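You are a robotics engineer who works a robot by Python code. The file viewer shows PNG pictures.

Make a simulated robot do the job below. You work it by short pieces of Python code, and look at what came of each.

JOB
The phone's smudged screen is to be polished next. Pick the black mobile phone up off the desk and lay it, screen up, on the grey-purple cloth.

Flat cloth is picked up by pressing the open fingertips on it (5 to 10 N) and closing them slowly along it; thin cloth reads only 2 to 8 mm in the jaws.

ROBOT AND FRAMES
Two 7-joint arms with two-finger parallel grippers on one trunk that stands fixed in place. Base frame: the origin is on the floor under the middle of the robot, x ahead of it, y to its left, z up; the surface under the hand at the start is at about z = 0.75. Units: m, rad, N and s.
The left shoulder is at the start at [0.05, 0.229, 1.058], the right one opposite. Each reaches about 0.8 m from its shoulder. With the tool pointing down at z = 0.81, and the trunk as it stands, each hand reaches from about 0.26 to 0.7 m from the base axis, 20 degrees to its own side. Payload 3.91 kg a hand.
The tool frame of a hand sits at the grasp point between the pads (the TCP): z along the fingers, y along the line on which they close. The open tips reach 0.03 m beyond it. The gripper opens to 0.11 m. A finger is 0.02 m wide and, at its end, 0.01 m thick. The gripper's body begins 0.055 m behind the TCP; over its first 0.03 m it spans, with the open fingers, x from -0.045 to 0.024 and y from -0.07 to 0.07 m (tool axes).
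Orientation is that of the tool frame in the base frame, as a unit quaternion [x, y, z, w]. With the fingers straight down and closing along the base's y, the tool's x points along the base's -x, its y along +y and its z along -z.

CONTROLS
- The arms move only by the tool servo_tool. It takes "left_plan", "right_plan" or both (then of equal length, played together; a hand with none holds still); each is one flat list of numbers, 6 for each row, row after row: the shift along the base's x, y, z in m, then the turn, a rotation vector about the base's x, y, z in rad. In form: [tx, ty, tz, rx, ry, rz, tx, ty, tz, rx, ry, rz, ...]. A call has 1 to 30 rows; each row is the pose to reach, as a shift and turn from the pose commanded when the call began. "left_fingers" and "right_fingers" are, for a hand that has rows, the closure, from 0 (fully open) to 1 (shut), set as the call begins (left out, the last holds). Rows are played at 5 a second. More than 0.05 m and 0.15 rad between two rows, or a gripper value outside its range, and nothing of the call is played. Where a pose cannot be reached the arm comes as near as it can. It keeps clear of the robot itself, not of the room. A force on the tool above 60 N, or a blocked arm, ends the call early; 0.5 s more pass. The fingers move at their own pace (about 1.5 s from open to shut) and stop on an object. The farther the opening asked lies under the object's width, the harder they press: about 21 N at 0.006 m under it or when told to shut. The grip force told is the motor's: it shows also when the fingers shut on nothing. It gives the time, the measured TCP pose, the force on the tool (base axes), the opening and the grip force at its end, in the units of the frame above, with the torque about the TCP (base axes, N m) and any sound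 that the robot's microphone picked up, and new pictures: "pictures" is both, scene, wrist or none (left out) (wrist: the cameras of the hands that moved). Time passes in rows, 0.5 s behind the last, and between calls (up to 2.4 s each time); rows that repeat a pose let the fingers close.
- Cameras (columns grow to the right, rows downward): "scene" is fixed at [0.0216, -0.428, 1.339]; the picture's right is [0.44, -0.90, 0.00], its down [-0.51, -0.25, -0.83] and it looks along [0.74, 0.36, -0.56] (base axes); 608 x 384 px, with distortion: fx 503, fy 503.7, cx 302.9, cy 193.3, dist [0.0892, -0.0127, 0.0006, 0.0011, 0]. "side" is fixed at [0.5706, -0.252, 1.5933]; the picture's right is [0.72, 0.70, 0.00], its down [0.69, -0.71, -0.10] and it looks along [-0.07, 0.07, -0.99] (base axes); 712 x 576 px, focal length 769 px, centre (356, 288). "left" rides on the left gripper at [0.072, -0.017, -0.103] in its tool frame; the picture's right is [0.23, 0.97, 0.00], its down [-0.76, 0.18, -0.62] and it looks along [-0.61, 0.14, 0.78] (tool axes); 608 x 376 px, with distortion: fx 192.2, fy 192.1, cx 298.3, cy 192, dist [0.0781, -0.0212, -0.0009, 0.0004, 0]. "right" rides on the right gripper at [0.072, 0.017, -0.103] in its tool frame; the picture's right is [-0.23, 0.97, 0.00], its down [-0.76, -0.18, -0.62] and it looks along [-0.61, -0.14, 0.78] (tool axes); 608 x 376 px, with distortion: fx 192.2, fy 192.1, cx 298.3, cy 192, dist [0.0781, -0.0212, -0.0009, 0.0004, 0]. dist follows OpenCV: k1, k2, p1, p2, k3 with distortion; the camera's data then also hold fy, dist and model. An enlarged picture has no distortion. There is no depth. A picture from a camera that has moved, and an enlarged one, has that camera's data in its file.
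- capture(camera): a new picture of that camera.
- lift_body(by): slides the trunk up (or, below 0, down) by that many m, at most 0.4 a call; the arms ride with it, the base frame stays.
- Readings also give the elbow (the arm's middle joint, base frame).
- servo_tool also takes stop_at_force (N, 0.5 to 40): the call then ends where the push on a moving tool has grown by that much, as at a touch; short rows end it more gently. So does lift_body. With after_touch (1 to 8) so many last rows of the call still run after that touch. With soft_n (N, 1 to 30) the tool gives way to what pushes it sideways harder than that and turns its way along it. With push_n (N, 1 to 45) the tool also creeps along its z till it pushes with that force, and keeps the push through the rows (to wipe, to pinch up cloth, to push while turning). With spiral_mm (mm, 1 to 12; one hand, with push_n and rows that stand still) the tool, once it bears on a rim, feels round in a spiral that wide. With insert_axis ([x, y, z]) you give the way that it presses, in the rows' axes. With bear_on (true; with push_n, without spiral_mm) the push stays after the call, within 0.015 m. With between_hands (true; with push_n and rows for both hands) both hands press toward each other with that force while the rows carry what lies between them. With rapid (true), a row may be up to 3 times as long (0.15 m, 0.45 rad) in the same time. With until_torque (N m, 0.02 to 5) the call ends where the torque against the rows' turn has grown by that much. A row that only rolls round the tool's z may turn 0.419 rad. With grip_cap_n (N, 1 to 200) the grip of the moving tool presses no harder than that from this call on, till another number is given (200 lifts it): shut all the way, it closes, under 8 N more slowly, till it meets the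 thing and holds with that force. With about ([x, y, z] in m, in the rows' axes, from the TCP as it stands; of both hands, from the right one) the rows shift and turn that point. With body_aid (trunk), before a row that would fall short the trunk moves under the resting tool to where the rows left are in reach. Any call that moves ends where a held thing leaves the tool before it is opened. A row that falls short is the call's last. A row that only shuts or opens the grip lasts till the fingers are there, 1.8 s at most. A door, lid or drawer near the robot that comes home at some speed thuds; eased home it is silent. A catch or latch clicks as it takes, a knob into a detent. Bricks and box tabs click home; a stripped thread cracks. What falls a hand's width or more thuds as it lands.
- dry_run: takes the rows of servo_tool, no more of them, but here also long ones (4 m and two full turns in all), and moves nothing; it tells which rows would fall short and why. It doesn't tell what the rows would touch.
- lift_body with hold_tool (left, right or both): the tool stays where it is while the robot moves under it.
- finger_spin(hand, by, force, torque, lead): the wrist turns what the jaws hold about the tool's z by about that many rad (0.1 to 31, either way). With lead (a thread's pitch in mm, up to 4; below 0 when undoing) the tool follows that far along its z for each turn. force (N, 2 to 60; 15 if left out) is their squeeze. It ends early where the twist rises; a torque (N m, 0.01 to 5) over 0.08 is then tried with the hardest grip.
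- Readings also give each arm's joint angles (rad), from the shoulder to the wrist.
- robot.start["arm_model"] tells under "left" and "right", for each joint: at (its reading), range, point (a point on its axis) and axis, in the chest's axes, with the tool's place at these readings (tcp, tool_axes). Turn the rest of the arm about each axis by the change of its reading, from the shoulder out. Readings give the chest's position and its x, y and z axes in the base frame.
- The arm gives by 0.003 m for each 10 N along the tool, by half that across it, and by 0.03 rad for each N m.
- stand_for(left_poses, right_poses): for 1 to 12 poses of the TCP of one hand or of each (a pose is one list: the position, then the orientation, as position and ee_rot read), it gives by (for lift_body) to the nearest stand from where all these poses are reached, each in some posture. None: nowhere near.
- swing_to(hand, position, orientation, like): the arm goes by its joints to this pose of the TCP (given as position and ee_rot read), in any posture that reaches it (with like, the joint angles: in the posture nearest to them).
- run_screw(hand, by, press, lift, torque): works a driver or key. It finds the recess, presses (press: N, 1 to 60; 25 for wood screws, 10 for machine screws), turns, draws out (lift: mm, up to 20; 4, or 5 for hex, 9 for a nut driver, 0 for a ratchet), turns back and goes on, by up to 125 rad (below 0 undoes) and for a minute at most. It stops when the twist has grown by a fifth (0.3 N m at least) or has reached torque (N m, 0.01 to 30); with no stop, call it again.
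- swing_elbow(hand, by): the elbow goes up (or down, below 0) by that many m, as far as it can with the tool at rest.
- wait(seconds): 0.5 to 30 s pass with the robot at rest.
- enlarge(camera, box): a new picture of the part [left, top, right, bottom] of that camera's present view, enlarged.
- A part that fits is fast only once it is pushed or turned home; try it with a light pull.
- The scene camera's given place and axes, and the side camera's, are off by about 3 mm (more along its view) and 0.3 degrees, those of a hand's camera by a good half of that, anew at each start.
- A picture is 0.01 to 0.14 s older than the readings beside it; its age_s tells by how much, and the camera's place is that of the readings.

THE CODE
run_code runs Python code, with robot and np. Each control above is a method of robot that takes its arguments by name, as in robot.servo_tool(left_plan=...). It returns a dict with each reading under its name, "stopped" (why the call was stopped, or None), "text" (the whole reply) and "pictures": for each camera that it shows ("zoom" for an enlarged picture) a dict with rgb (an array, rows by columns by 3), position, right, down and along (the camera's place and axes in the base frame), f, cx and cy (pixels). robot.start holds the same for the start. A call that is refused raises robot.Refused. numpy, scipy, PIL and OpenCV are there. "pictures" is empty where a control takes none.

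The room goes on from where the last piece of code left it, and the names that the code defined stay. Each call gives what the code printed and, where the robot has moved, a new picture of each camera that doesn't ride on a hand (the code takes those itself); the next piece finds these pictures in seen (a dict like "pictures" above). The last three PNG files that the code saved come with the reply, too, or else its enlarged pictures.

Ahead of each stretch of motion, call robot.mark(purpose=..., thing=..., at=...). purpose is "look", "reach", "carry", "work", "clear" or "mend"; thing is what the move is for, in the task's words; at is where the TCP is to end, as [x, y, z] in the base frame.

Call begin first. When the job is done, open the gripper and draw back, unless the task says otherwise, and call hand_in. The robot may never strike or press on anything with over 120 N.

Request:
begin()

```text
The code runs in /workdir/runs/start0.
t: 0.0
left_position: [0.4618, -0.0055, 0.9895]
left_ee_rot: [0.0, 1.0, 0.0, 0.0]
left_force: [-0.3, 0.1, 0.5]
left_torque: [-0.01, -0.04, 0.05]
left_gripper_width: 0.1103
left_gripper_force: 0.1
left_joint angles: [1.845, 0.192, -1.553, 1.415, -1.314, 1.679, -1.902]
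left_elbow: [0.3443, 0.2675, 1.1407]
right_position: [0.4252, -0.389, 0.9873]
right_ee_rot: [-0.001, 1.0, -0.001, 0.0]
right_force: [-0.5, -0.3, -0.6]
right_torque: [-0.01, 0.0, 0.03]
right_gripper_width: 0.1099
right_gripper_force: 0.0
right_joint angles: [1.428, 1.189, -1.002, 1.733, -1.553, 2.011, -2.608]
right_elbow: [0.1821, -0.5125, 1.0487]
trunk travel left (down, up): [-0.278, 0.225]
chest position: [0.0002, 0.0004, 1.0587]
chest axes: [[1.0, 0.0002, 0.0], [-0.0002, 1.0, 0.0], [0.0, 0.0, 1.0]]
at 0 s; pictures: scene, side
```

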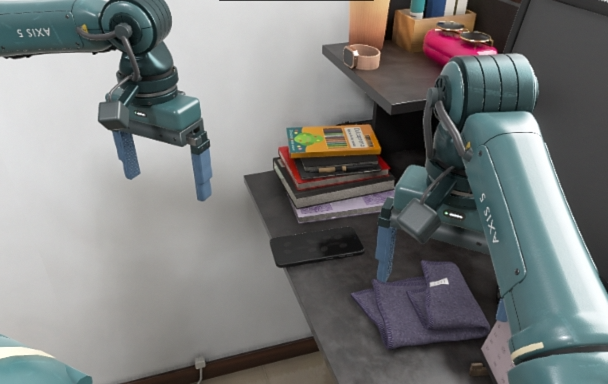

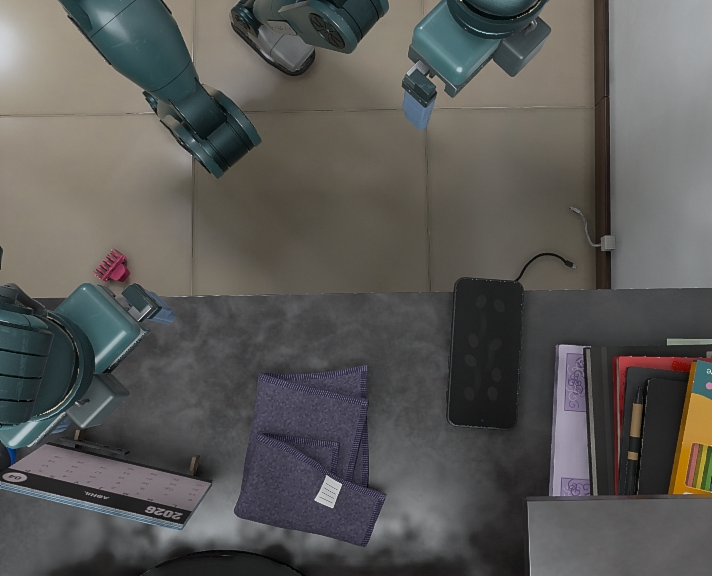

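```python
from PIL import Image
import cv2
print(robot.start.keys())
for k,v in robot.start['pictures'].items():
    print(k,{a:b for a,b in v.items() if a!='rgb'})
z1=robot.enlarge(camera='side',box=[410,240,610,440])
z2=robot.enlarge(camera='scene',box=[250,200,390,290])
z3=robot.enlarge(camera='scene',box=[335,240,515,370])
for i,z in enumerate([z1,z2,z3]):
    p=z['pictures']['zoom']
    print({a:b for a,b in p.items() if a!='rgb'},p['rgb'].shape)
    Image.fromarray(p['rgb']).save(f'z{i}.png')
print(robot.start['arm_model'])
```

```text
dict_keys(['stopped', 'text', 't', 'left_position', 'left_ee_rot', 'left_force', 'left_torque', 'left_gripper_width', 'left_gripper_force', 'left_joint angles', 'left_elbow', 'right_position', 'right_ee_rot', 'right_force', 'right_torque', 'right_gripper_width', 'right_gripper_force', 'right_joint angles', 'right_elbow', 'trunk travel left (down, up)', 'chest position', 'chest axes', 'pictures', 'arm_model'])
scene {'position': array([ 0.0216, -0.428 ,  1.339 ]), 'right': array([ 0.4367, -0.8996,  0.    ]), 'down': array([-0.507 , -0.2461, -0.8261]), 'along': array([ 0.7432,  0.3608, -0.5635]), 'f': 503.0, 'cx': 302.9, 'cy': 193.3, 'fy': 503.7, 'dist': array([ 0.0892, -0.0127,  0.0006,  0.0011,  0.    ]), 'model': 'radial', 'age_s': 0.118}
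right {'position': array([ 0.3523, -0.3729,  1.0915]), 'right': array([0.2266, 0.974 , 0.0012]), 'down': array([ 0.7615, -0.1779,  0.6234]), 'along': array([ 0.6073, -0.1403, -0.782 ]), 'f': 192.2, 'cx': 298.3, 'cy': 192.0, 'fy': 192.1, 'dist': array([ 0.0781, -0.0212, -0.0009,  0.0004,  0.    ]), 'model': 'radial', 'age_s': 0.036}
left {'position': array([ 0.3893, -0.0227,  1.092 ]), 'right': array([-0.2272,  0.9738,  0.0011]), 'down': array([0.7613, 0.177 , 0.6237]), 'along': array([ 0.6072,  0.1426, -0.7816]), 'f': 192.2, 'cx': 298.3, 'cy': 192.0, 'fy': 192.1, 'dist': array([ 0.0781, -0.0212, -0.0009,  0.0004,  0.    ]), 'model': 'radial', 'age_s': 0.031}
side {'position': array([ 0.5706, -0.252 ,  1.5933]), 'right': array([0.7177, 0.6964, 0.    ]), 'down': array([ 0.6927, -0.7139, -0.1029]), 'along': array([-0.0717,  0.0739, -0.9947]), 'f': 769.0, 'cx': 356.0, 'cy': 288.0, 'age_s': 0.1}
{'position': array([ 0.5706, -0.252 ,  1.5933]), 'right': array([0.7177, 0.6964, 0.    ]), 'down': array([ 0.6927, -0.7139, -0.1029]), 'along': array([-0.0717,  0.0739, -0.9947]), 'f': 2214.7, 'cx': -87.5, 'cy': 138.2, 'age_s': 0.1} (576, 712, 3)
{'position': array([ 0.0216, -0.428 ,  1.339 ]), 'right': array([ 0.4367, -0.8996,  0.    ]), 'down': array([-0.507 , -0.2461, -0.8261]), 'along': array([ 0.7432,  0.3608, -0.5635]), 'f': 2156.5, 'cx': 231.1, 'cy': -28.7, 'age_s': 0.118} (384, 608, 3)
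{'position': array([ 0.0216, -0.428 ,  1.339 ]), 'right': array([ 0.4367, -0.8996,  0.    ]), 'down': array([-0.507 , -0.2461, -0.8261]), 'along': array([ 0.7432,  0.3608, -0.5635]), 'f': 1502.0, 'cx': -54.7, 'cy': -136.8, 'age_s': 0.118} (384, 608, 3)
{'left': {'at': [1.84446, 0.19268, -1.55404, 1.41581, -1.31493, 1.67918, -1.90206], 'range': [[-1.15192, 2.96706], [-0.40143, 2.56563], [-2.56563, 2.56563], [0.03491, 2.51327], [-2.86234, 2.86234], [-2.00713, 2.00713], [-3.00197, 3.00197]], 'point': [[0.05, 0.1646, 0.0], [0.05, 0.229, 0.0], [0.1379, 0.2468, 0.0247], [0.3465, 0.2688, 0.0836], [0.3957, 0.1853, 0.099], [0.4618, -0.0064, 0.121], [0.4617, -0.0064, 0.066]], 'axis': [[0.0, -1.0, 0.0], [-0.2702, 0.0, 0.9628], [-0.945, -0.1916, -0.2652], [0.2733, -0.0164, -0.9618], [-0.3237, 0.94, -0.108], [0.9455, 0.3256, -0.0001], [0.0001, -0.0001, 1.0]], 'slides': [False, False, False, False, False, False, False], 'tcp': [0.4617, -0.0064, -0.069], 'tool_axes': [[-1.0, -0.0004, 0.0001], [-0.0004, 1.0, 0.0001], [-0.0001, 0.0001, -1.0]]}, 'right': {'at': [1.42716, 1.18874, -1.00095, 1.73381, -1.55334, 2.00992, -2.60805], 'range': [[-1.15192, 2.96706], [-0.40143, 2.56563], [-2.56563, 2.56563], [0.03491, 2.51327], [-2.86234, 2.86234], [-2.00713, 2.00713], [-3.00197, 3.00197]], 'point': [[0.05, -0.1646, 0.0], [0.05, -0.229, 0.0], [0.0843, -0.3153, -0.005], [0.1814, -0.5104, -0.0081], [0.2663, -0.4834, 0.033], [0.4252, -0.3895, 0.1197], [0.4252, -0.3895, 0.0647]], 'axis': [[0.0, -1.0, 0.0], [-0.1431, 0.0, -0.9897], [0.3691, -0.9279, -0.0534], [-0.3748, -0.2012, 0.905], [0.7792, 0.4605, 0.4251], [-0.5087, 0.8609, -0.0001], [0.0, -0.0001, -1.0]], 'slides': [False, False, False, False, False, False, False], 'tcp': [0.4252, -0.3895, -0.0703], 'tool_axes': [[-1.0, -0.0001, 0.0], [-0.0001, 1.0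, -0.0001], [0.0, -0.0001, -1.0]]}}
at 0 s; pictures: z0.png, z1.png, z2.png
```

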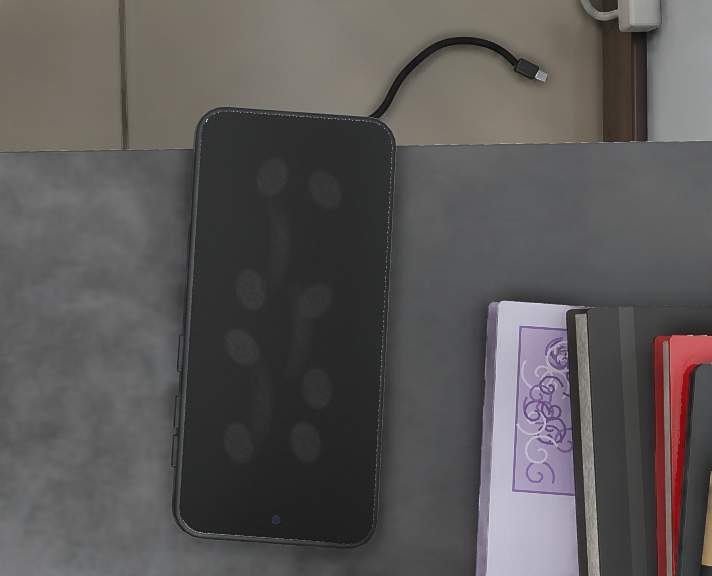

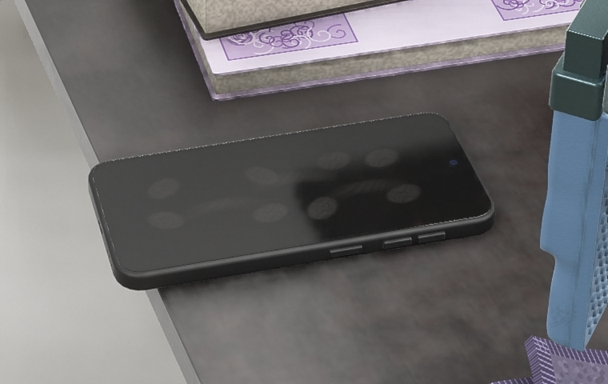

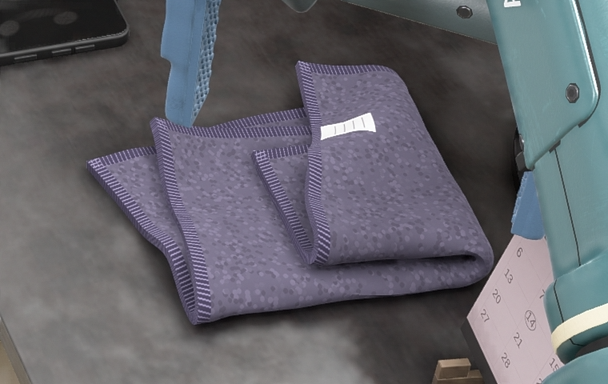

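```python
def ray(p,u,v):
    if 'dist' in p and p['dist'] is not None:
        K=np.array([[p['f'],0,p['cx']],[0,p.get('fy',p['f']),p['cy']],[0,0,1]])
        x,y=cv2.undistortPoints(np.array([[[u,v]]],float),K,np.array(p['dist'],float))[0,0]
    else:
        x,y=(u-p['cx'])/p['f'],(v-p['cy'])/p['f']
    d=x*np.array(p['right'])+y*np.array(p['down'])+np.array(p['along'])
    return np.array(p['position']),d/np.linalg.norm(d)
def onz(p,u,v,z):
    o,d=ray(p,u,v); return o+d*(z-o[2])/d[2]
def tri(*obs):
    A=np.zeros((3,3));b=np.zeros(3);rs=[ray(*o) for o in obs]
    for o,d in rs:
        M=np.eye(3)-np.outer(d,d);A+=M;b+=M@o
    x=np.linalg.solve(A,b)
    return x.round(4),[round(float(np.linalg.norm(np.cross(x-o,d))),4) for o,d in rs]
def proj(p,X):
    X=np.array(X,float)-p['position']
    c=np.array([X@p['right'],X@p['down'],X@p['along']])
    K=np.array([[p['f'],0,p['cx']],[0,p.get('fy',p['f']),p['cy']],[0,0,1]])
    return cv2.projectPoints(c[None],np.zeros(3),np.zeros(3),K,np.array(p.get('dist',np.zeros(5)),float))[0][0,0]
P1=z1['pictures']['zoom'];P2=z2['pictures']['zoom'];P3=z3['pictures']['zoom']
print('cam dot',tri((P1,276,519.5),(P2,453,162)))
for a,b in [((272,176),(166,220)),((325,190),(163,188)),((250,290),(270,213)),((241,347),(323,208)),((238,442),(404,193)),((306,442),(381,158))]:
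    print(tri((P1,*a),(P2,*b)))
z4=robot.enlarge(camera='side',box=[200,350,420,560]);P4=z4['pictures']['zoom']
Image.fromarray(P4['rgb']).save('z4.png')
Image.fromarray(robot.start['pictures']['right']['rgb']).resize((1216,752),Image.LANCZOS).save('r.png')
Image.fromarray(robot.start['pictures']['left']['rgb']).resize((1216,752),Image.LANCZOS).save('l.png')
```

```text
cam dot (array([ 0.7087, -0.1988,  0.7503]), [0.0013, 0.0013])
(array([ 0.619 , -0.1062,  0.7526]), [0.0017, 0.0017])
(array([ 0.6371, -0.0957,  0.7522]), [0.0015, 0.0015])
(array([ 0.6425, -0.1431,  0.7519]), [0.0013, 0.0013])
(array([ 0.6549, -0.1614,  0.752 ]), [0.0015, 0.0015])
(array([ 0.6785, -0.1881,  0.752 ]), [0.0015, 0.0015])
(array([ 0.697 , -0.1701,  0.7509]), [0.0014, 0.0014])
at 0 s; pictures: z4.png, r.png, l.png
```

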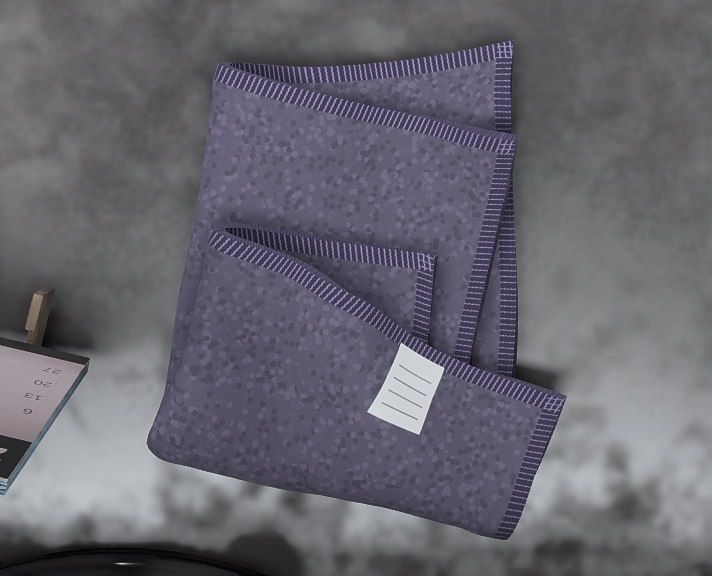

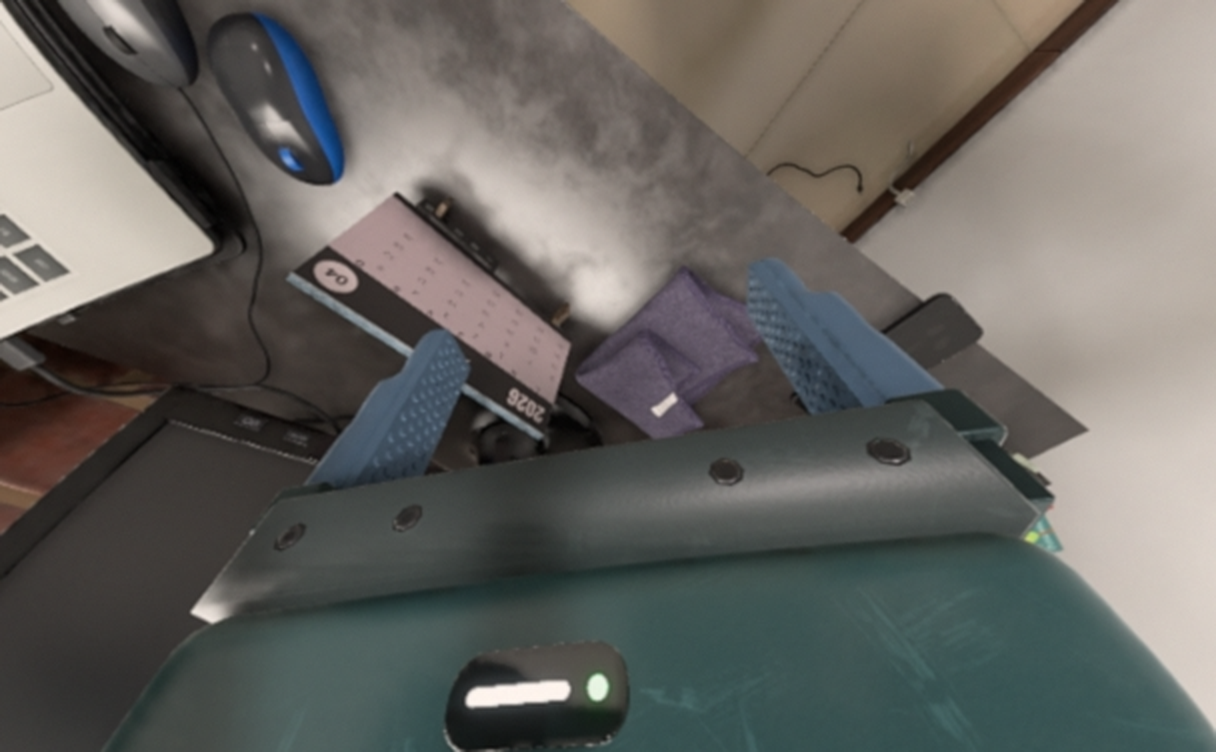

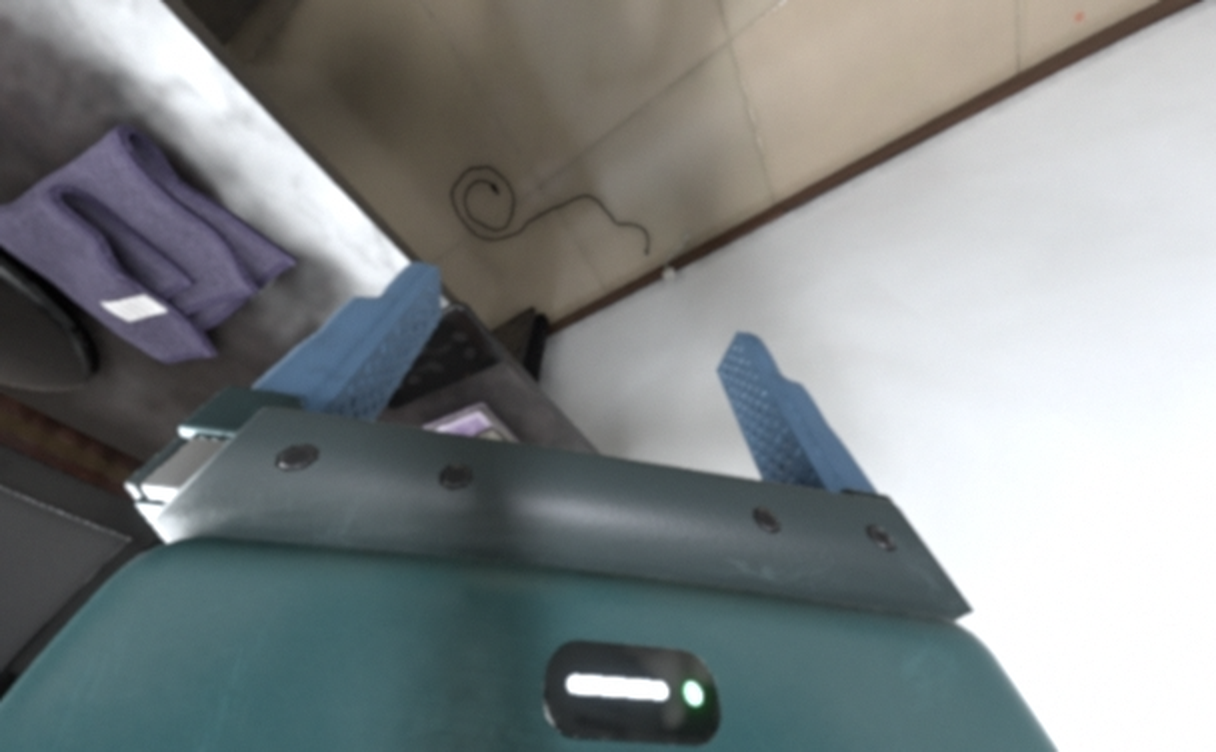

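```python
S=robot.start['pictures']['side'];C=robot.start['pictures']['scene'];L0=robot.start['pictures']['left'];R0=robot.start['pictures']['right']
np.set_printoptions(precision=4,suppress=True)
print('cloth')
for n,a,b,l,r in [('bottom corner',(512,42),(88,161),(297,262),None),('2nd corner',(516,137),(153,119),None,(757,360)),('3rd corner',(436,256),(253,152),(192,285),None),('top corner',(566,396),(298,62),(217,355),(703,426)),('foldA',(220,64),(200,320),(122,127),(686,268)),('foldB',(212,232),(316,262),(55,188),None),('backfold L',(150,448),(492,262),None,(577,376)),('backfold R',(508,539),(392,68),None,None),
  ('label1',(402,343),(321,139),None,None),('label2',(444,367),(321,126),None,None),('label3',(420,434),(371,113),None,None),('label4',(367,413),(376,131),None,None)]:
    obs=[(P4,*a),(P3,*b)]
    s=f'{n} {tri(*obs)}'
    if l: obs.append((L0,l[0]/2,l[1]/2))
    if r: obs.append((R0,r[0]/2,r[1]/2))
    print(s,tri(*obs) if len(obs)>2 else '')
print('phone')
for a in [(194,150),(174,500),(396,150),(378,510),(230,107),(365,117),(205,539),(345,548),(180,335),(180,371),(176,397),(173,466)]:
    print(a,onz(P1,*a,0.750))
print('book corner',tri((P1,489,303),(P2,213,100)),onz(P1,477,570,0.75))
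print('desk edge',onz(P1,0,152,.745),onz(P1,700,141,.745),onz(P2,160,290,.745),onz(P2,22,0,.745))
print('shelf corner',tri((S,528,498),(C,390,105)), onz(S,712,496,1.0))
zs=robot.enlarge(camera='scene',box=[240,0,540,230]);Image.fromarray(zs['pictures']['zoom']['rgb']).save('a.png')
zs2=robot.enlarge(camera='side',box=[440,290,712,576]);Image.fromarray(zs2['pictures']['zoom']['rgb']).save('b.png')
zs3=robot.enlarge(camera='left',box=[0,40,200,200]);Image.fromarray(zs3['pictures']['zoom']['rgb']).save('c.png')
```

```text
cloth
bottom corner (array([ 0.5777, -0.2429,  0.7475]), [0.001, 0.001]) (array([ 0.5773, -0.244 ,  0.752 ]), [0.002, 0.0027, 0.0029])
2nd corner (array([ 0.6043, -0.2687,  0.7665]), [0.0013, 0.0013]) (array([ 0.6045, -0.2683,  0.7703]), [0.0012, 0.0033, 0.0033])
3rd corner (array([ 0.6141, -0.3232,  0.7566]), [0.0007, 0.0007]) (array([ 0.613 , -0.324 ,  0.7635]), [0.0022, 0.004, 0.0041])
top corner (array([ 0.6868, -0.3265,  0.7637]), [0.0015, 0.0015]) (array([ 0.6857, -0.3261,  0.7706]), [0.0016, 0.0049, 0.0013, 0.0036])
foldA (array([ 0.5005, -0.3303,  0.75  ]), [0.0013, 0.0013]) (array([ 0.4999, -0.3295,  0.758 ]), [0.0015, 0.0051, 0.0032, 0.0038])
foldB (array([ 0.5448, -0.3748,  0.7675]), [0.0005, 0.0005]) (array([ 0.5443, -0.3754,  0.7754]), [0.0015, 0.0052, 0.0051])
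backfold L (array([ 0.5855, -0.4509,  0.7636]), [0.0006, 0.0006]) (array([ 0.5863, -0.45  ,  0.766 ]), [0.0009, 0.0025, 0.0031])
backfold R (array([ 0.7075, -0.3781,  0.7625]), [0.0011, 0.0011]) 
label1 (array([ 0.627 , -0.3549,  0.7684]), [0.0008, 0.0008]) 
label2 (array([ 0.6457, -0.3513,  0.7601]), [0.001, 0.001]) 
label3 (array([ 0.6556, -0.3744,  0.7708]), [0.0011, 0.0011]) 
label4 (array([ 0.6349, -0.3811,  0.7785]), [0.0005, 0.0005]) 
phone
(194, 150) [ 0.5903 -0.1176  0.75  ]
(174, 500) [ 0.6758 -0.2191  0.75  ]
(396, 150) [ 0.6457 -0.0638  0.75  ]
(378, 510) [ 0.7335 -0.1683  0.75  ]
(230, 107) [ 0.5888 -0.096   0.75  ]
(365, 117) [ 0.6286 -0.0627  0.75  ]
(205, 539) [ 0.6941 -0.2215  0.75  ]
(345, 548) [ 0.7342 -0.1873  0.75  ]
(180, 335) [ 0.6349 -0.1725  0.75  ]
(180, 371) [ 0.6442 -0.1824  0.75  ]
(176, 397) [ 0.6499 -0.1906  0.75  ]
(173, 466) [ 0.6668 -0.2101  0.75  ]
book corner (array([ 0.7127, -0.0817,  0.7416]), [0.0015, 0.0015]) [ 0.7753 -0.1587  0.75  ]
desk edge [ 0.5373 -0.1694  0.745 ] [0.7278 0.0214 0.745 ] [ 0.5881 -0.1212  0.745 ] [0.7393 0.0319 0.745 ]
shelf corner (array([ 0.7289, -0.233 ,  1.0117]), [0.0008, 0.0008]) [ 0.8305 -0.1341  1.    ]
at 0 s; pictures: a.png, b.png, c.png
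```

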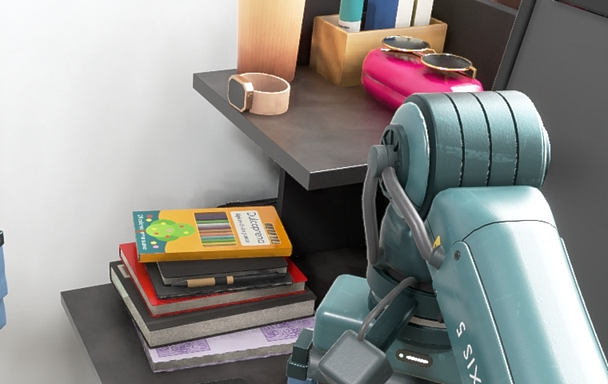

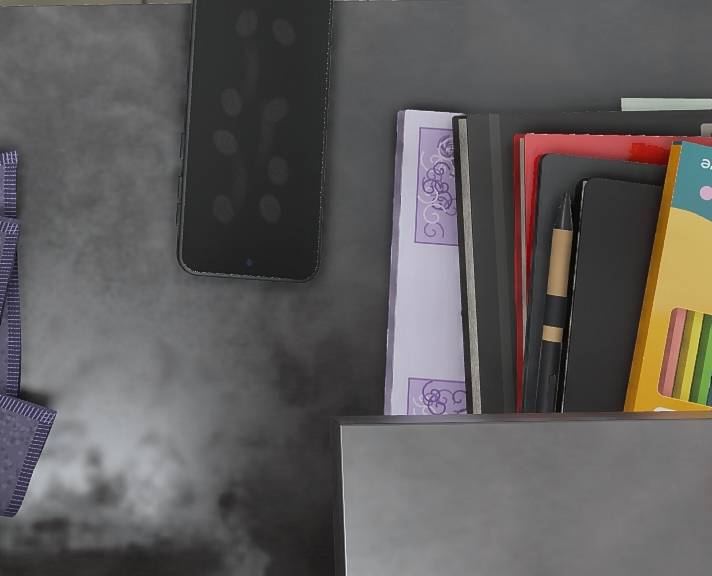

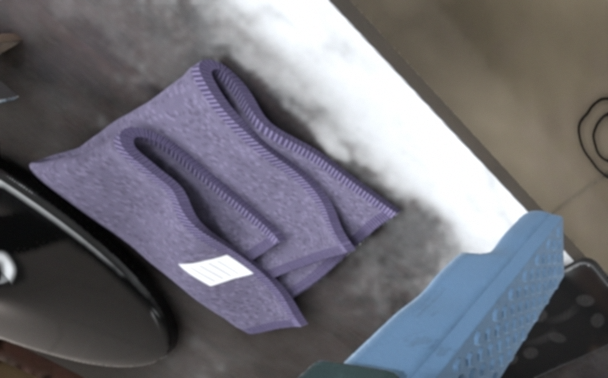

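```python
from scipy.spatial.transform import Rotation as Rot
from scipy import ndimage as ndi
def warp(p,X):
    D=X-p['position']
    zc=D@p['along'];u=p['f']*(D@p['right'])/zc+p['cx'];v=p['f']*(D@p['down'])/zc+p['cy']
    return cv2.remap(p['rgb'].astype(np.float32),u.astype(np.float32),v.astype(np.float32),cv2.INTER_LINEAR)
ang=np.radians(-49.9);a=np.array([np.cos(ang),np.sin(ang),0]);w=np.array([-a[1],a[0],0])
cc=np.array([0.597,-0.348,0])
res=0.0004
aa,ww=np.meshgrid(np.arange(-0.11,0.11,res),np.arange(-0.09,0.10,res),indexing='ij')
G=cc+aa[...,None]*a+ww[...,None]*w
def hp(I):
    g=I.mean(2);return ndi.gaussian_filter(g,0.8)-ndi.gaussian_filter(g,4)
best=None
base=P3['position']-P4['position'];nrm=np.cross(base,P4['along']);nrm/=np.linalg.norm(nrm)
zsr=np.arange(0.735,0.795,0.001)
for off in [-0.003,-0.0025,-0.002,-0.0015,0.0015,0.002,0.0025,0.003]:
    Q=dict(P3);Q['position']=P3['position']+off*nrm
    sc=[]
    for z in zsr:
        X=G+np.array([0,0,z]);A=hp(warp(P4,X));B=hp(warp(Q,X))
        f=lambda x:ndi.gaussian_filter(x,8)
        sc.append(f(A*B)/np.sqrt(f(A*A)*f(B*B)+1e-6))
    sc=np.array(sc);m=sc.max(0)[120:430,100:350].mean();print(off,m)
    if best is None or m>best[0]:best=(m,off,sc)
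H=zsr[best[2].argmax(0)];conf=best[2].max(0)
print('w:',np.arange(-0.06,0.075,0.012))
for ai in np.arange(-0.09,0.095,0.01):
    i=int((ai+0.11)/res)
    print(f'{ai:+.2f}',' '.join((f'{H[i,j]*1000:4.0f}' if conf[i,j]>0.45 else '   .') for j in ((np.arange(-0.06,0.075,0.012)+0.09)/res).astype(int)))
col=cv2.applyColorMap(((H-0.735)/0.06*255).astype(np.uint8),cv2.COLORMAP_JET)[...,::-1]*(conf>0.45)[...,None]
Image.fromarray(np.hstack([warp(P4,G+[0,0,0.765]).astype(np.uint8),col.astype(np.uint8)])).save('h.png')
pc=np.array([0.6614,-0.1419,0])
p0=np.array(robot.start['right_position']);q0=Rot.from_quat(robot.start['right_ee_rot'])
def ori(lean,yaw=ang):
    ww_=np.array([-np.sin(yaw),np.cos(yaw),0])
    return Rot.from_rotvec(-ww_*np.radians(lean))*Rot.from_rotvec([0,0,yaw])*Rot.from_quat([0,1,0,0])
for lean in [0,5,10,15]:
    q=ori(lean);tz=q.apply([0,0,1])
    tip=pc-0.011*a+[0,0,0.745];t=tip-0.03*tz
    rv=(q*q0.inv()).as_rotvec()
    r=robot.dry_run(right_plan=[*map(float,t+[0,0,0.07]-p0),*map(float,rv),*map(float,t-p0),*map(float,rv)])
    print(lean,tz,t,r['text'])
```

```text
-0.003 0.3064935
-0.0025 0.32675743
-0.002 0.41498548
-0.0015 0.5361136
0.0015 0.29224572
0.002 0.289906
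0.0025 0.29065707
0.003 0.29329938
w: [-0.06  -0.048 -0.036 -0.024 -0.012 -0.     0.012  0.024  0.036  0.048
  0.06   0.072]
-0.09  743  743  743  743  743  743  748  748  748  748  748  742
-0.08    .    .  748  758    .    .  748  748  748  749  750  742
-0.07    .    .  765  758    .    .  748  747  747  750  750  742
-0.06    .  762    .    .    .    .  753    .    .    .    .  742
-0.05  757  762  762  761  759  754    .    .    .    .    .    .
-0.04    .  761  761  760  758  753  751  751  753    .    .    .
-0.03    .  760  759  758    .  752  751  751  752  757    .    .
-0.02  760  759  757    .  755  752  751  751  751  755    .    .
-0.01    .    .    .  760  759  760  757  757    .  754    .    .
-0.00    .    .    .    .  792  757  757  757    .  764  750    .
+0.01  767  777  775  775  766  778    .  756    .  753  738    .
+0.02    .    .  774  773    .  780    .  769  752  753  737    .
+0.03  778    .    .  772    .  779    .  766  760  753    .    .
+0.04  777    .  772  771    .  778    .    .  762  757  749    .
+0.05  777    .    .  770  772    .  778    .    .  759  758  762
+0.06    .    .    .  770  771    .  777  772    .  762  759  762
+0.07    .    .    .    .    .    .    .    .  771    .  763    .
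+0.08    .    .    .    .    .    .    .    .    .    .  765    .
+0.09    .    .    .    .    .    .    .    .    .    .    .    .
0 [ 0.  0. -1.] [ 0.6543 -0.1335  0.775 ] right hand would fall short: row 2 (row 2: the arm is stretched; short by 0.047 m and 0.0 rad; the last pose is in reach with the trunk moved by -0.1 m; with body_aid the robot looks for a place from which the rows are in reach)
5 [ 0.0561 -0.0667 -0.9962] [ 0.6526 -0.1315  0.7749] every row is in reach
10 [ 0.1119 -0.1328 -0.9848] [ 0.651  -0.1295  0.7745] every row is in reach
15 [ 0.1667 -0.198  -0.9659] [ 0.6493 -0.1275  0.774 ] every row is in reach
at 0 s; pictures: scene, side, h.png
```

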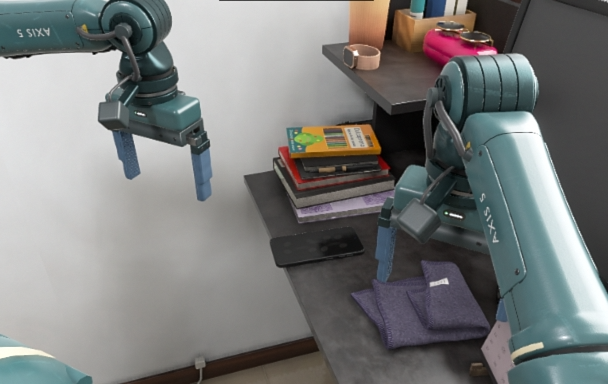

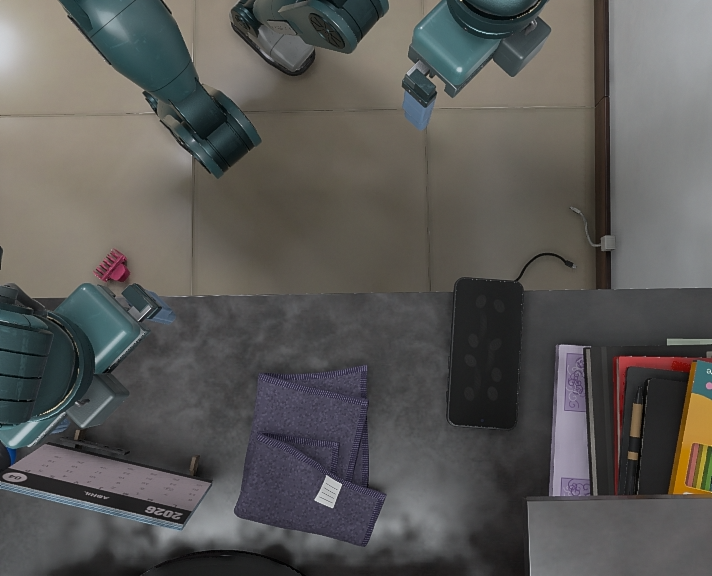

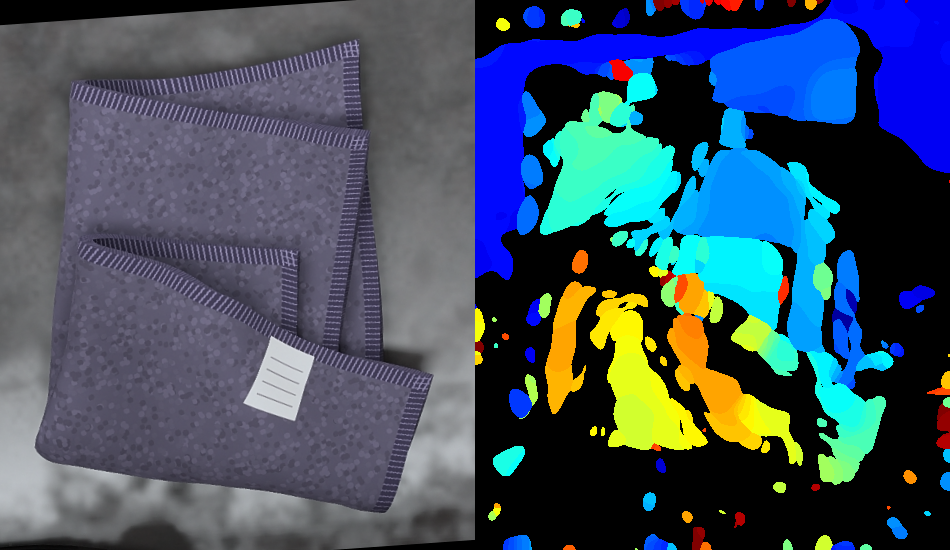

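```python
f1=robot.enlarge(camera='scene',box=[100,130,230,212])['pictures']['zoom']
f2=robot.enlarge(camera='scene',box=[335,225,437,289])['pictures']['zoom']
f3=robot.enlarge(camera='side',box=[100,260,219,356])['pictures']['zoom']
def draw(p,pts):
    im=p['rgb'].copy()
    for X in pts:
        u,v=proj(p,X)
        if abs(u)<3000 and abs(v)<3000: cv2.circle(im,(int(round(u)),int(round(v))),2,(255,0,0),-1)
    return im
def tips(pos,q,wd):
    R=Rot.from_quat(q);return [np.array(pos)+R.apply([sx*0.01,sy*(wd/2+t),0.03]) for sx in(-1,1) for sy in(-1,1) for t in (0,0.01)]
st=robot.start
T=tips(st['left_position'],st['left_ee_rot'],0.11)+tips(st['right_position'],st['right_ee_rot'],0.11)
Image.fromarray(np.vstack([draw(f1,T),draw(f2,T)])).save('a.png');Image.fromarray(draw(f3,T)).save('b.png')
def avg(cam,box,n=4):
    ps=[robot.enlarge(camera=cam,box=box)['pictures']['zoom'] for _ in range(n)]
    p=dict(ps[0]);p['rgb']=np.mean([x['rgb'] for x in ps],0);return p
A4=avg('side',[220,358,400,552],2);A3=avg('scene',[345,255,497,351],2)
def hp(I):
    g=I.mean(2);h=ndi.gaussian_filter(g,1.2)-ndi.gaussian_filter(g,4);return np.tanh(h/2.0)
f=lambda x:ndi.gaussian_filter(x,6)
best=None
for off in [-0.0019,-0.0015,-0.0011,-0.0007]:
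    Q=dict(A3);Q['position']=A3['position']+off*nrm
    sc=[]
    for z in zsr:
        X=G+np.array([0,0,z]);A=hp(warp(A4,X));B=hp(warp(Q,X))
        sc.append(f(A*B)/np.sqrt(f(A*A)*f(B*B)+1e-6))
    sc=np.array(sc);print(off,sc.max(0)[120:430,100:350].mean())
    best=sc if best is None else np.maximum(best,sc)
H=zsr[best.argmax(0)];conf=best.max(0)
print('w:   ',' '.join(f'{x*1000:4.0f}' for x in np.arange(-0.07,0.085,0.01)))
for ai in np.arange(-0.09,0.095,0.01):
    i=int((ai+0.11)/res)
    print(f'{ai:+.2f}',' '.join((f'{H[i,j]*1000:4.0f}' if conf[i,j]>0.55 else '   .') for j in ((np.arange(-0.07,0.085,0.01)+0.09)/res).astype(int)))
col=cv2.applyColorMap(((H-0.735)/0.06*255).astype(np.uint8),cv2.COLORMAP_JET)[...,::-1]*(conf>0.55)[...,None]
Image.fromarray(np.hstack([warp(P4,G+[0,0,0.765]).astype(np.uint8),col.astype(np.uint8)])).save('h.png')
```

```text
-0.0019 0.528344
-0.0015 0.6188005
-0.0011 0.61991966
-0.0007 0.54577076
w:     -70  -60  -50  -40  -30  -20  -10    0   10   20   30   40   50   60   70   80
-0.09    .    .  743  743  743  743  743  743  742  743  742  748  748  749  742  742
-0.08    .    .  743  744  753  751    .    .  748  748  748  748  749    .  742  742
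-0.07    .    .    .  762    .  758    .    .  747  747  747  748  750  754  742  742
-0.06  763    .  762  763  764    .    .    .  753    .    .  748  763    .  742  742
-0.05  759  757  761  762  761  761    .  754  752  752  755    .    .    .    .    .
-0.04  738    .  761  761  760  759  757  753  751  751  752  756    .    .  794    .
-0.03    .    .  761  760  758  758    .  752  751  751  751  753    .    .    .    .
-0.02  749  760  759  757  756  755  754  752  751  750  750  752  755    .    .    .
-0.01  748    .    .    .    .    .  758  757  757  757    .  752  761    .    .  794
-0.00  771    .  779  779    .    .  758  757  757  757  785  752  764    .  770  792
+0.01  771  767  777    .  775  775    .  773  756  756  785  752    .  750    .  742
+0.02    .    .  778  774  773    .  779  780    .    .    .  752    .  736  790    .
+0.03  742  777  777  774  772  774  778  779    .  772  763  751    .  749  762  744
+0.04  766  778  777    .  771  772  775  778  739  773  762    .  757  749  756    .
+0.05  765  777  776  772  770  771  773  776  778  773    .    .  758  758  761    .
+0.06    .  777  775  772  770  770  771  774  777  776  771    .    .  759  761    .
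+0.07    .  774  778  771  770  770  771  773    .  775    .  770    .  763    .  772
+0.08    .  756    .    .  769  769  770  771    .    .    .  770  767  765    .    .
+0.09    .  794    .    .    .  753  752  751  770  777  771  768    .  765    .    .
at 0 s; pictures: a.png, b.png, h.png
```

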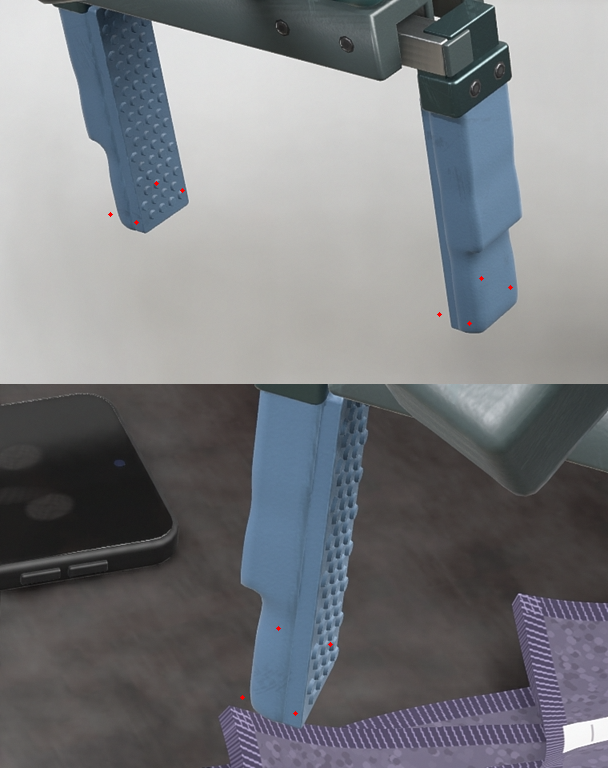

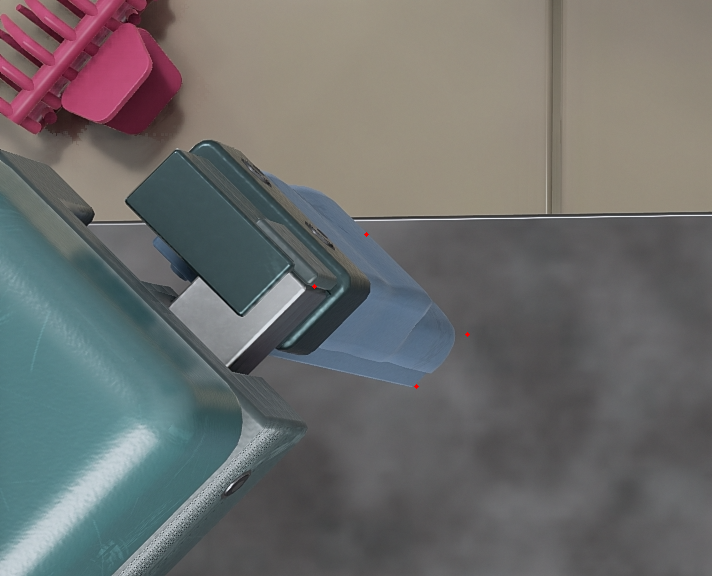

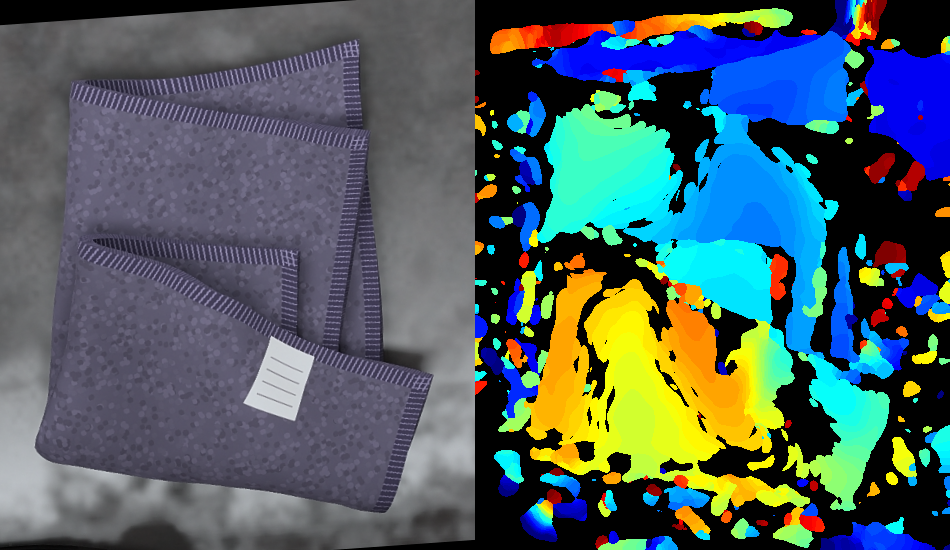

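```python
pc=np.array([0.6606,-0.1428,0])
cmd_p=p0.copy();cmd_q=q0
def rows(ps,qs):
    out=[]
    for p,q in zip(ps,qs): out+= [*map(float,p-cmd_p),*map(float,(q*cmd_q.inv()).as_rotvec())]
    return out
def bez(ctrl,q1,n,turn_end=1.0):
    ctrl=[np.array(c,float) for c in ctrl]
    def B(t):
        c=ctrl
        while len(c)>1:c=[(1-t)*x+t*y for x,y in zip(c,c[1:])]
        return c[0]
    ts=np.linspace(0,1,400);Pp=np.array([B(t) for t in ts]);s=np.r_[0,np.cumsum(np.linalg.norm(np.diff(Pp,axis=0),axis=1))]
    rv=(q1*cmd_q.inv()).as_rotvec();ps=[];qs=[]
    for i in range(1,n+1):
        u=i/n;e=3*u*u-2*u**3
        ps.append(B(np.interp(e*s[-1],s,ts)))
        u2=min(1,u/turn_end);qs.append(Rot.from_rotvec(rv*(3*u2*u2-2*u2**3))*cmd_q)
    return ps,qs
def show(r):
    print({k:v for k,v in r.items() if k.startswith('right') or k in('stopped','t','chest position')})
qg=ori(7);tz=qg.apply([0,0,1])
tip=pc-0.010*a+[0,0,0.751];tg=tip-0.03*tz
pre=tg+[0,0,0.04]
ps,qs=bez([cmd_p,cmd_p+[0.09,0.12,-0.01],pre+[-0.03,-0.01,0.12],pre],qg,16,0.9)
plan=rows(ps,qs)
print(np.array(ps))
print(robot.dry_run(right_plan=plan+rows([tg-[0,0,0.005]],[qg]))['text'])
```

```text
[[ 0.4279 -0.3854  0.987 ]
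 [ 0.4357 -0.3751  0.986 ]
 [ 0.4478 -0.3592  0.9842]
 [ 0.4636 -0.3387  0.9814]
 [ 0.4824 -0.3147  0.9772]
 [ 0.5035 -0.2883  0.9711]
 [ 0.5262 -0.2606  0.9628]
 [ 0.5495 -0.2328  0.9518]
 [ 0.5726 -0.2062  0.9377]
 [ 0.5944 -0.1823  0.9202]
 [ 0.6135 -0.1626  0.8997]
 [ 0.629  -0.1482  0.8774]
 [ 0.64   -0.1391  0.8557]
 [ 0.647  -0.1346  0.8374]
 [ 0.6507 -0.1328  0.8252]
 [ 0.6518 -0.1324  0.8208]]
every row is in reach
at 0 s; pictures: scene, side
```

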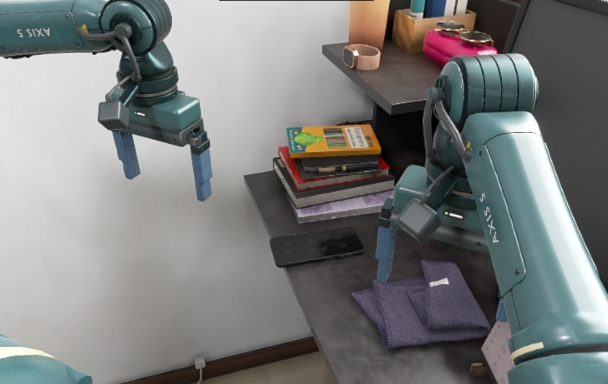

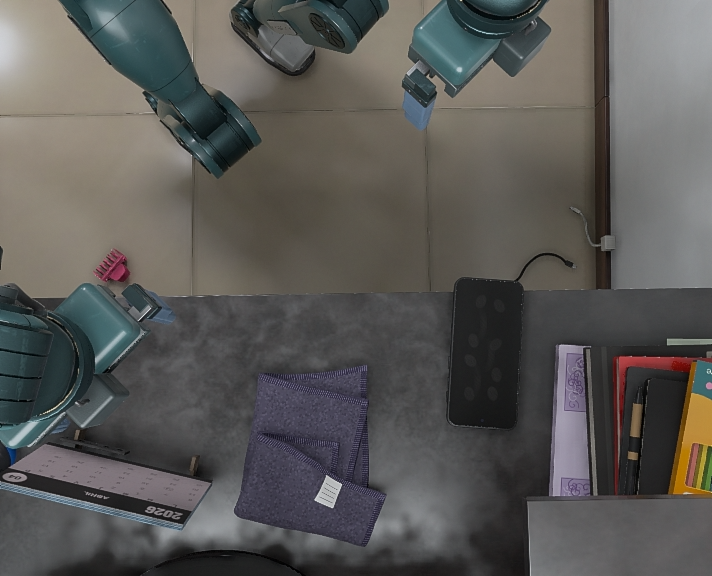

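```python
robot.mark(purpose='reach',thing='black mobile phone',at=[float(x) for x in tg])
r=robot.servo_tool(right_plan=plan,right_fingers=0.10,pictures='wrist');show(r)
cmd_p,cmd_q=ps[-1],qs[-1]
W1=r['pictures']['right']
outl=[pc+sa*0.082*a+sw*0.0383*w+[0,0,0.757] for sa in(-1,-0.5,0,0.5,1) for sw in(-1,1)]
zw=robot.enlarge(camera='right',box=[160,20,480,222])['pictures']['zoom']
Image.fromarray(draw(zw,outl+tips(r['right_position'],r['right_ee_rot'],r['right_gripper_width']))).resize((1216,752),Image.LANCZOS).save('w.png')
zc=robot.enlarge(camera='scene',box=[240,170,400,280])['pictures']['zoom']
Image.fromarray(zc['rgb']).save('c.png')
```

```text
{'stopped': None, 't': 3.6, 'right_position': [0.6506, -0.1332, 0.8204], 'right_ee_rot': [0.422, 0.905, -0.024, 0.054], 'right_force': [-0.4, 0.3, -0.9], 'right_torque': [-0.01, 0.01, 0.0], 'right_gripper_width': 0.0993, 'right_gripper_force': 0.1, 'right_joint angles': [1.468, 0.072, -1.491, 0.532, -1.801, 1.487, -1.803], 'right_elbow': [0.3586, -0.2312, 1.0314], "right joints allow a turn about the tool's z of": [4.712, -1.222], 'chest position': [0.0002, 0.0004, 1.0586]}
at 4 s; pictures: scene, side, w.png, c.png
```

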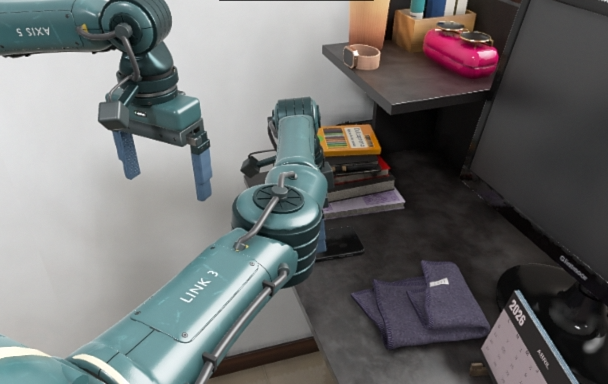

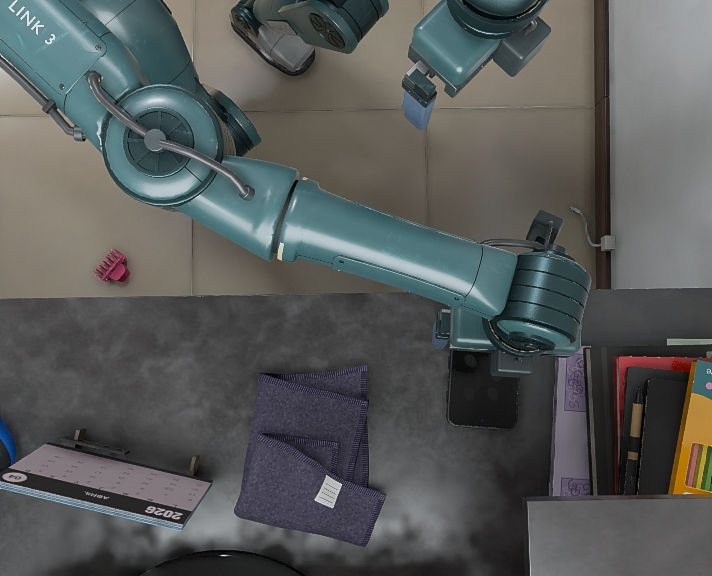

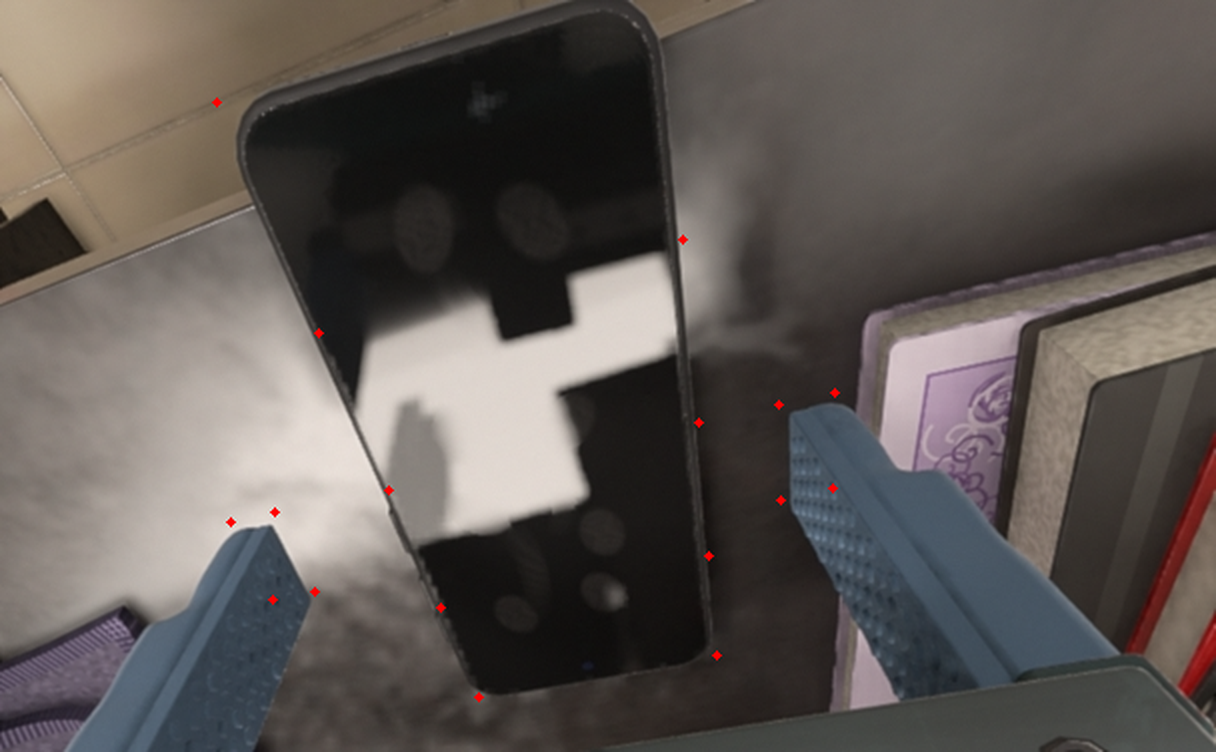

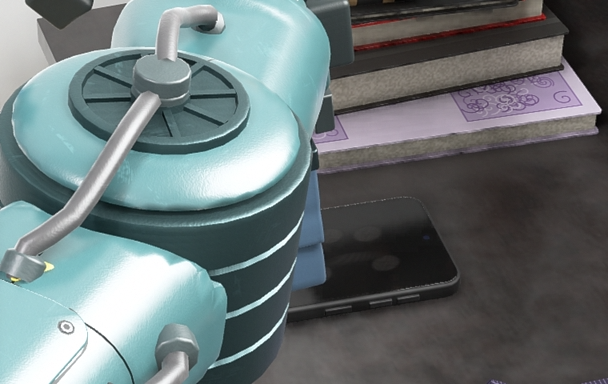

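```python
dz=[0.005,0.010,0.015,0.020,0.025,0.030,0.034,0.0365,0.038,0.0395,0.041,0.0425,0.044,0.0455,0.047]
ps=[cmd_p+[0,0,-d]-0.001*a*min(1,d/0.02) for d in dz]
r=robot.servo_tool(right_plan=rows(ps,[cmd_q]*len(ps)),stop_at_force=3,pictures='wrist');show(r);print(r['text'])
zw=robot.enlarge(camera='right',box=[160,20,480,222])['pictures']['zoom']
Image.fromarray(zw['rgb']).resize((1216,752),Image.LANCZOS).save('w.png')
zc=robot.enlarge(camera='scene',box=[280,215,382,279])['pictures']['zoom']
Image.fromarray(zc['rgb']).save('c.png')
```

```text
{'stopped': "stopped in row 13 (right hand): the force on the tool changed by as much as was asked; the commanded pose now lies on the row's line, as far along as the tool got", 't': 6.7, 'right_position': [0.6519, -0.1336, 0.7801], 'right_ee_rot': [0.422, 0.905, -0.024, 0.054], 'right_force': [0.6, 0.5, -1.1], 'right_torque': [-0.05, 0.01, 0.01], 'right_gripper_width': 0.0993, 'right_gripper_force': 0.3, 'right_joint angles': [1.407, 0.031, -1.504, 0.449, -1.812, 1.414, -1.834], 'right_elbow': [0.3577, -0.2201, 1.0097], "right joints allow a turn about the tool's z of": [4.887, -1.047], 'chest position': [0.0002, 0.0004, 1.0586]}
t: 6.7
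left_position: [0.4618, -0.0055, 0.9894]
left_ee_rot: [0.0, 1.0, 0.0, 0.0]
left_force: [-0.1, -0.1, -0.1]
left_torque: [-0.02, 0.0, -0.03]
left_gripper_width: 0.1103
left_gripper_force: 0.0
left_joint angles: [1.854, 0.194, -1.567, 1.415, -1.304, 1.67, -1.904]
left_elbow: [0.3457, 0.2664, 1.1443]
right_position: [0.6519, -0.1336, 0.7801]
right_ee_rot: [0.422, 0.905, -0.024, 0.054]
right_force: [0.6, 0.5, -1.1]
right_torque: [-0.05, 0.01, 0.01]
right_gripper_width: 0.0993
right_gripper_force: 0.3
right_joint angles: [1.407, 0.031, -1.504, 0.449, -1.812, 1.414, -1.834]
right_elbow: [0.3577, -0.2201, 1.0097]
right joints allow a turn about the tool's z of: [4.887, -1.047]
trunk travel left (down, up): [-0.278, 0.225]
chest position: [0.0002, 0.0004, 1.0586]
chest axes: [[1.0, 0.0, 0.0], [0.0, 1.0, 0.0], [0.0, 0.0, 1.0]]
stopped in row 13 (right hand): the force on the tool changed by as much as was asked; the commanded pose now lies on the row's line, as far along as the tool got
at 7 s; pictures: scene, side, w.png, c.png
```

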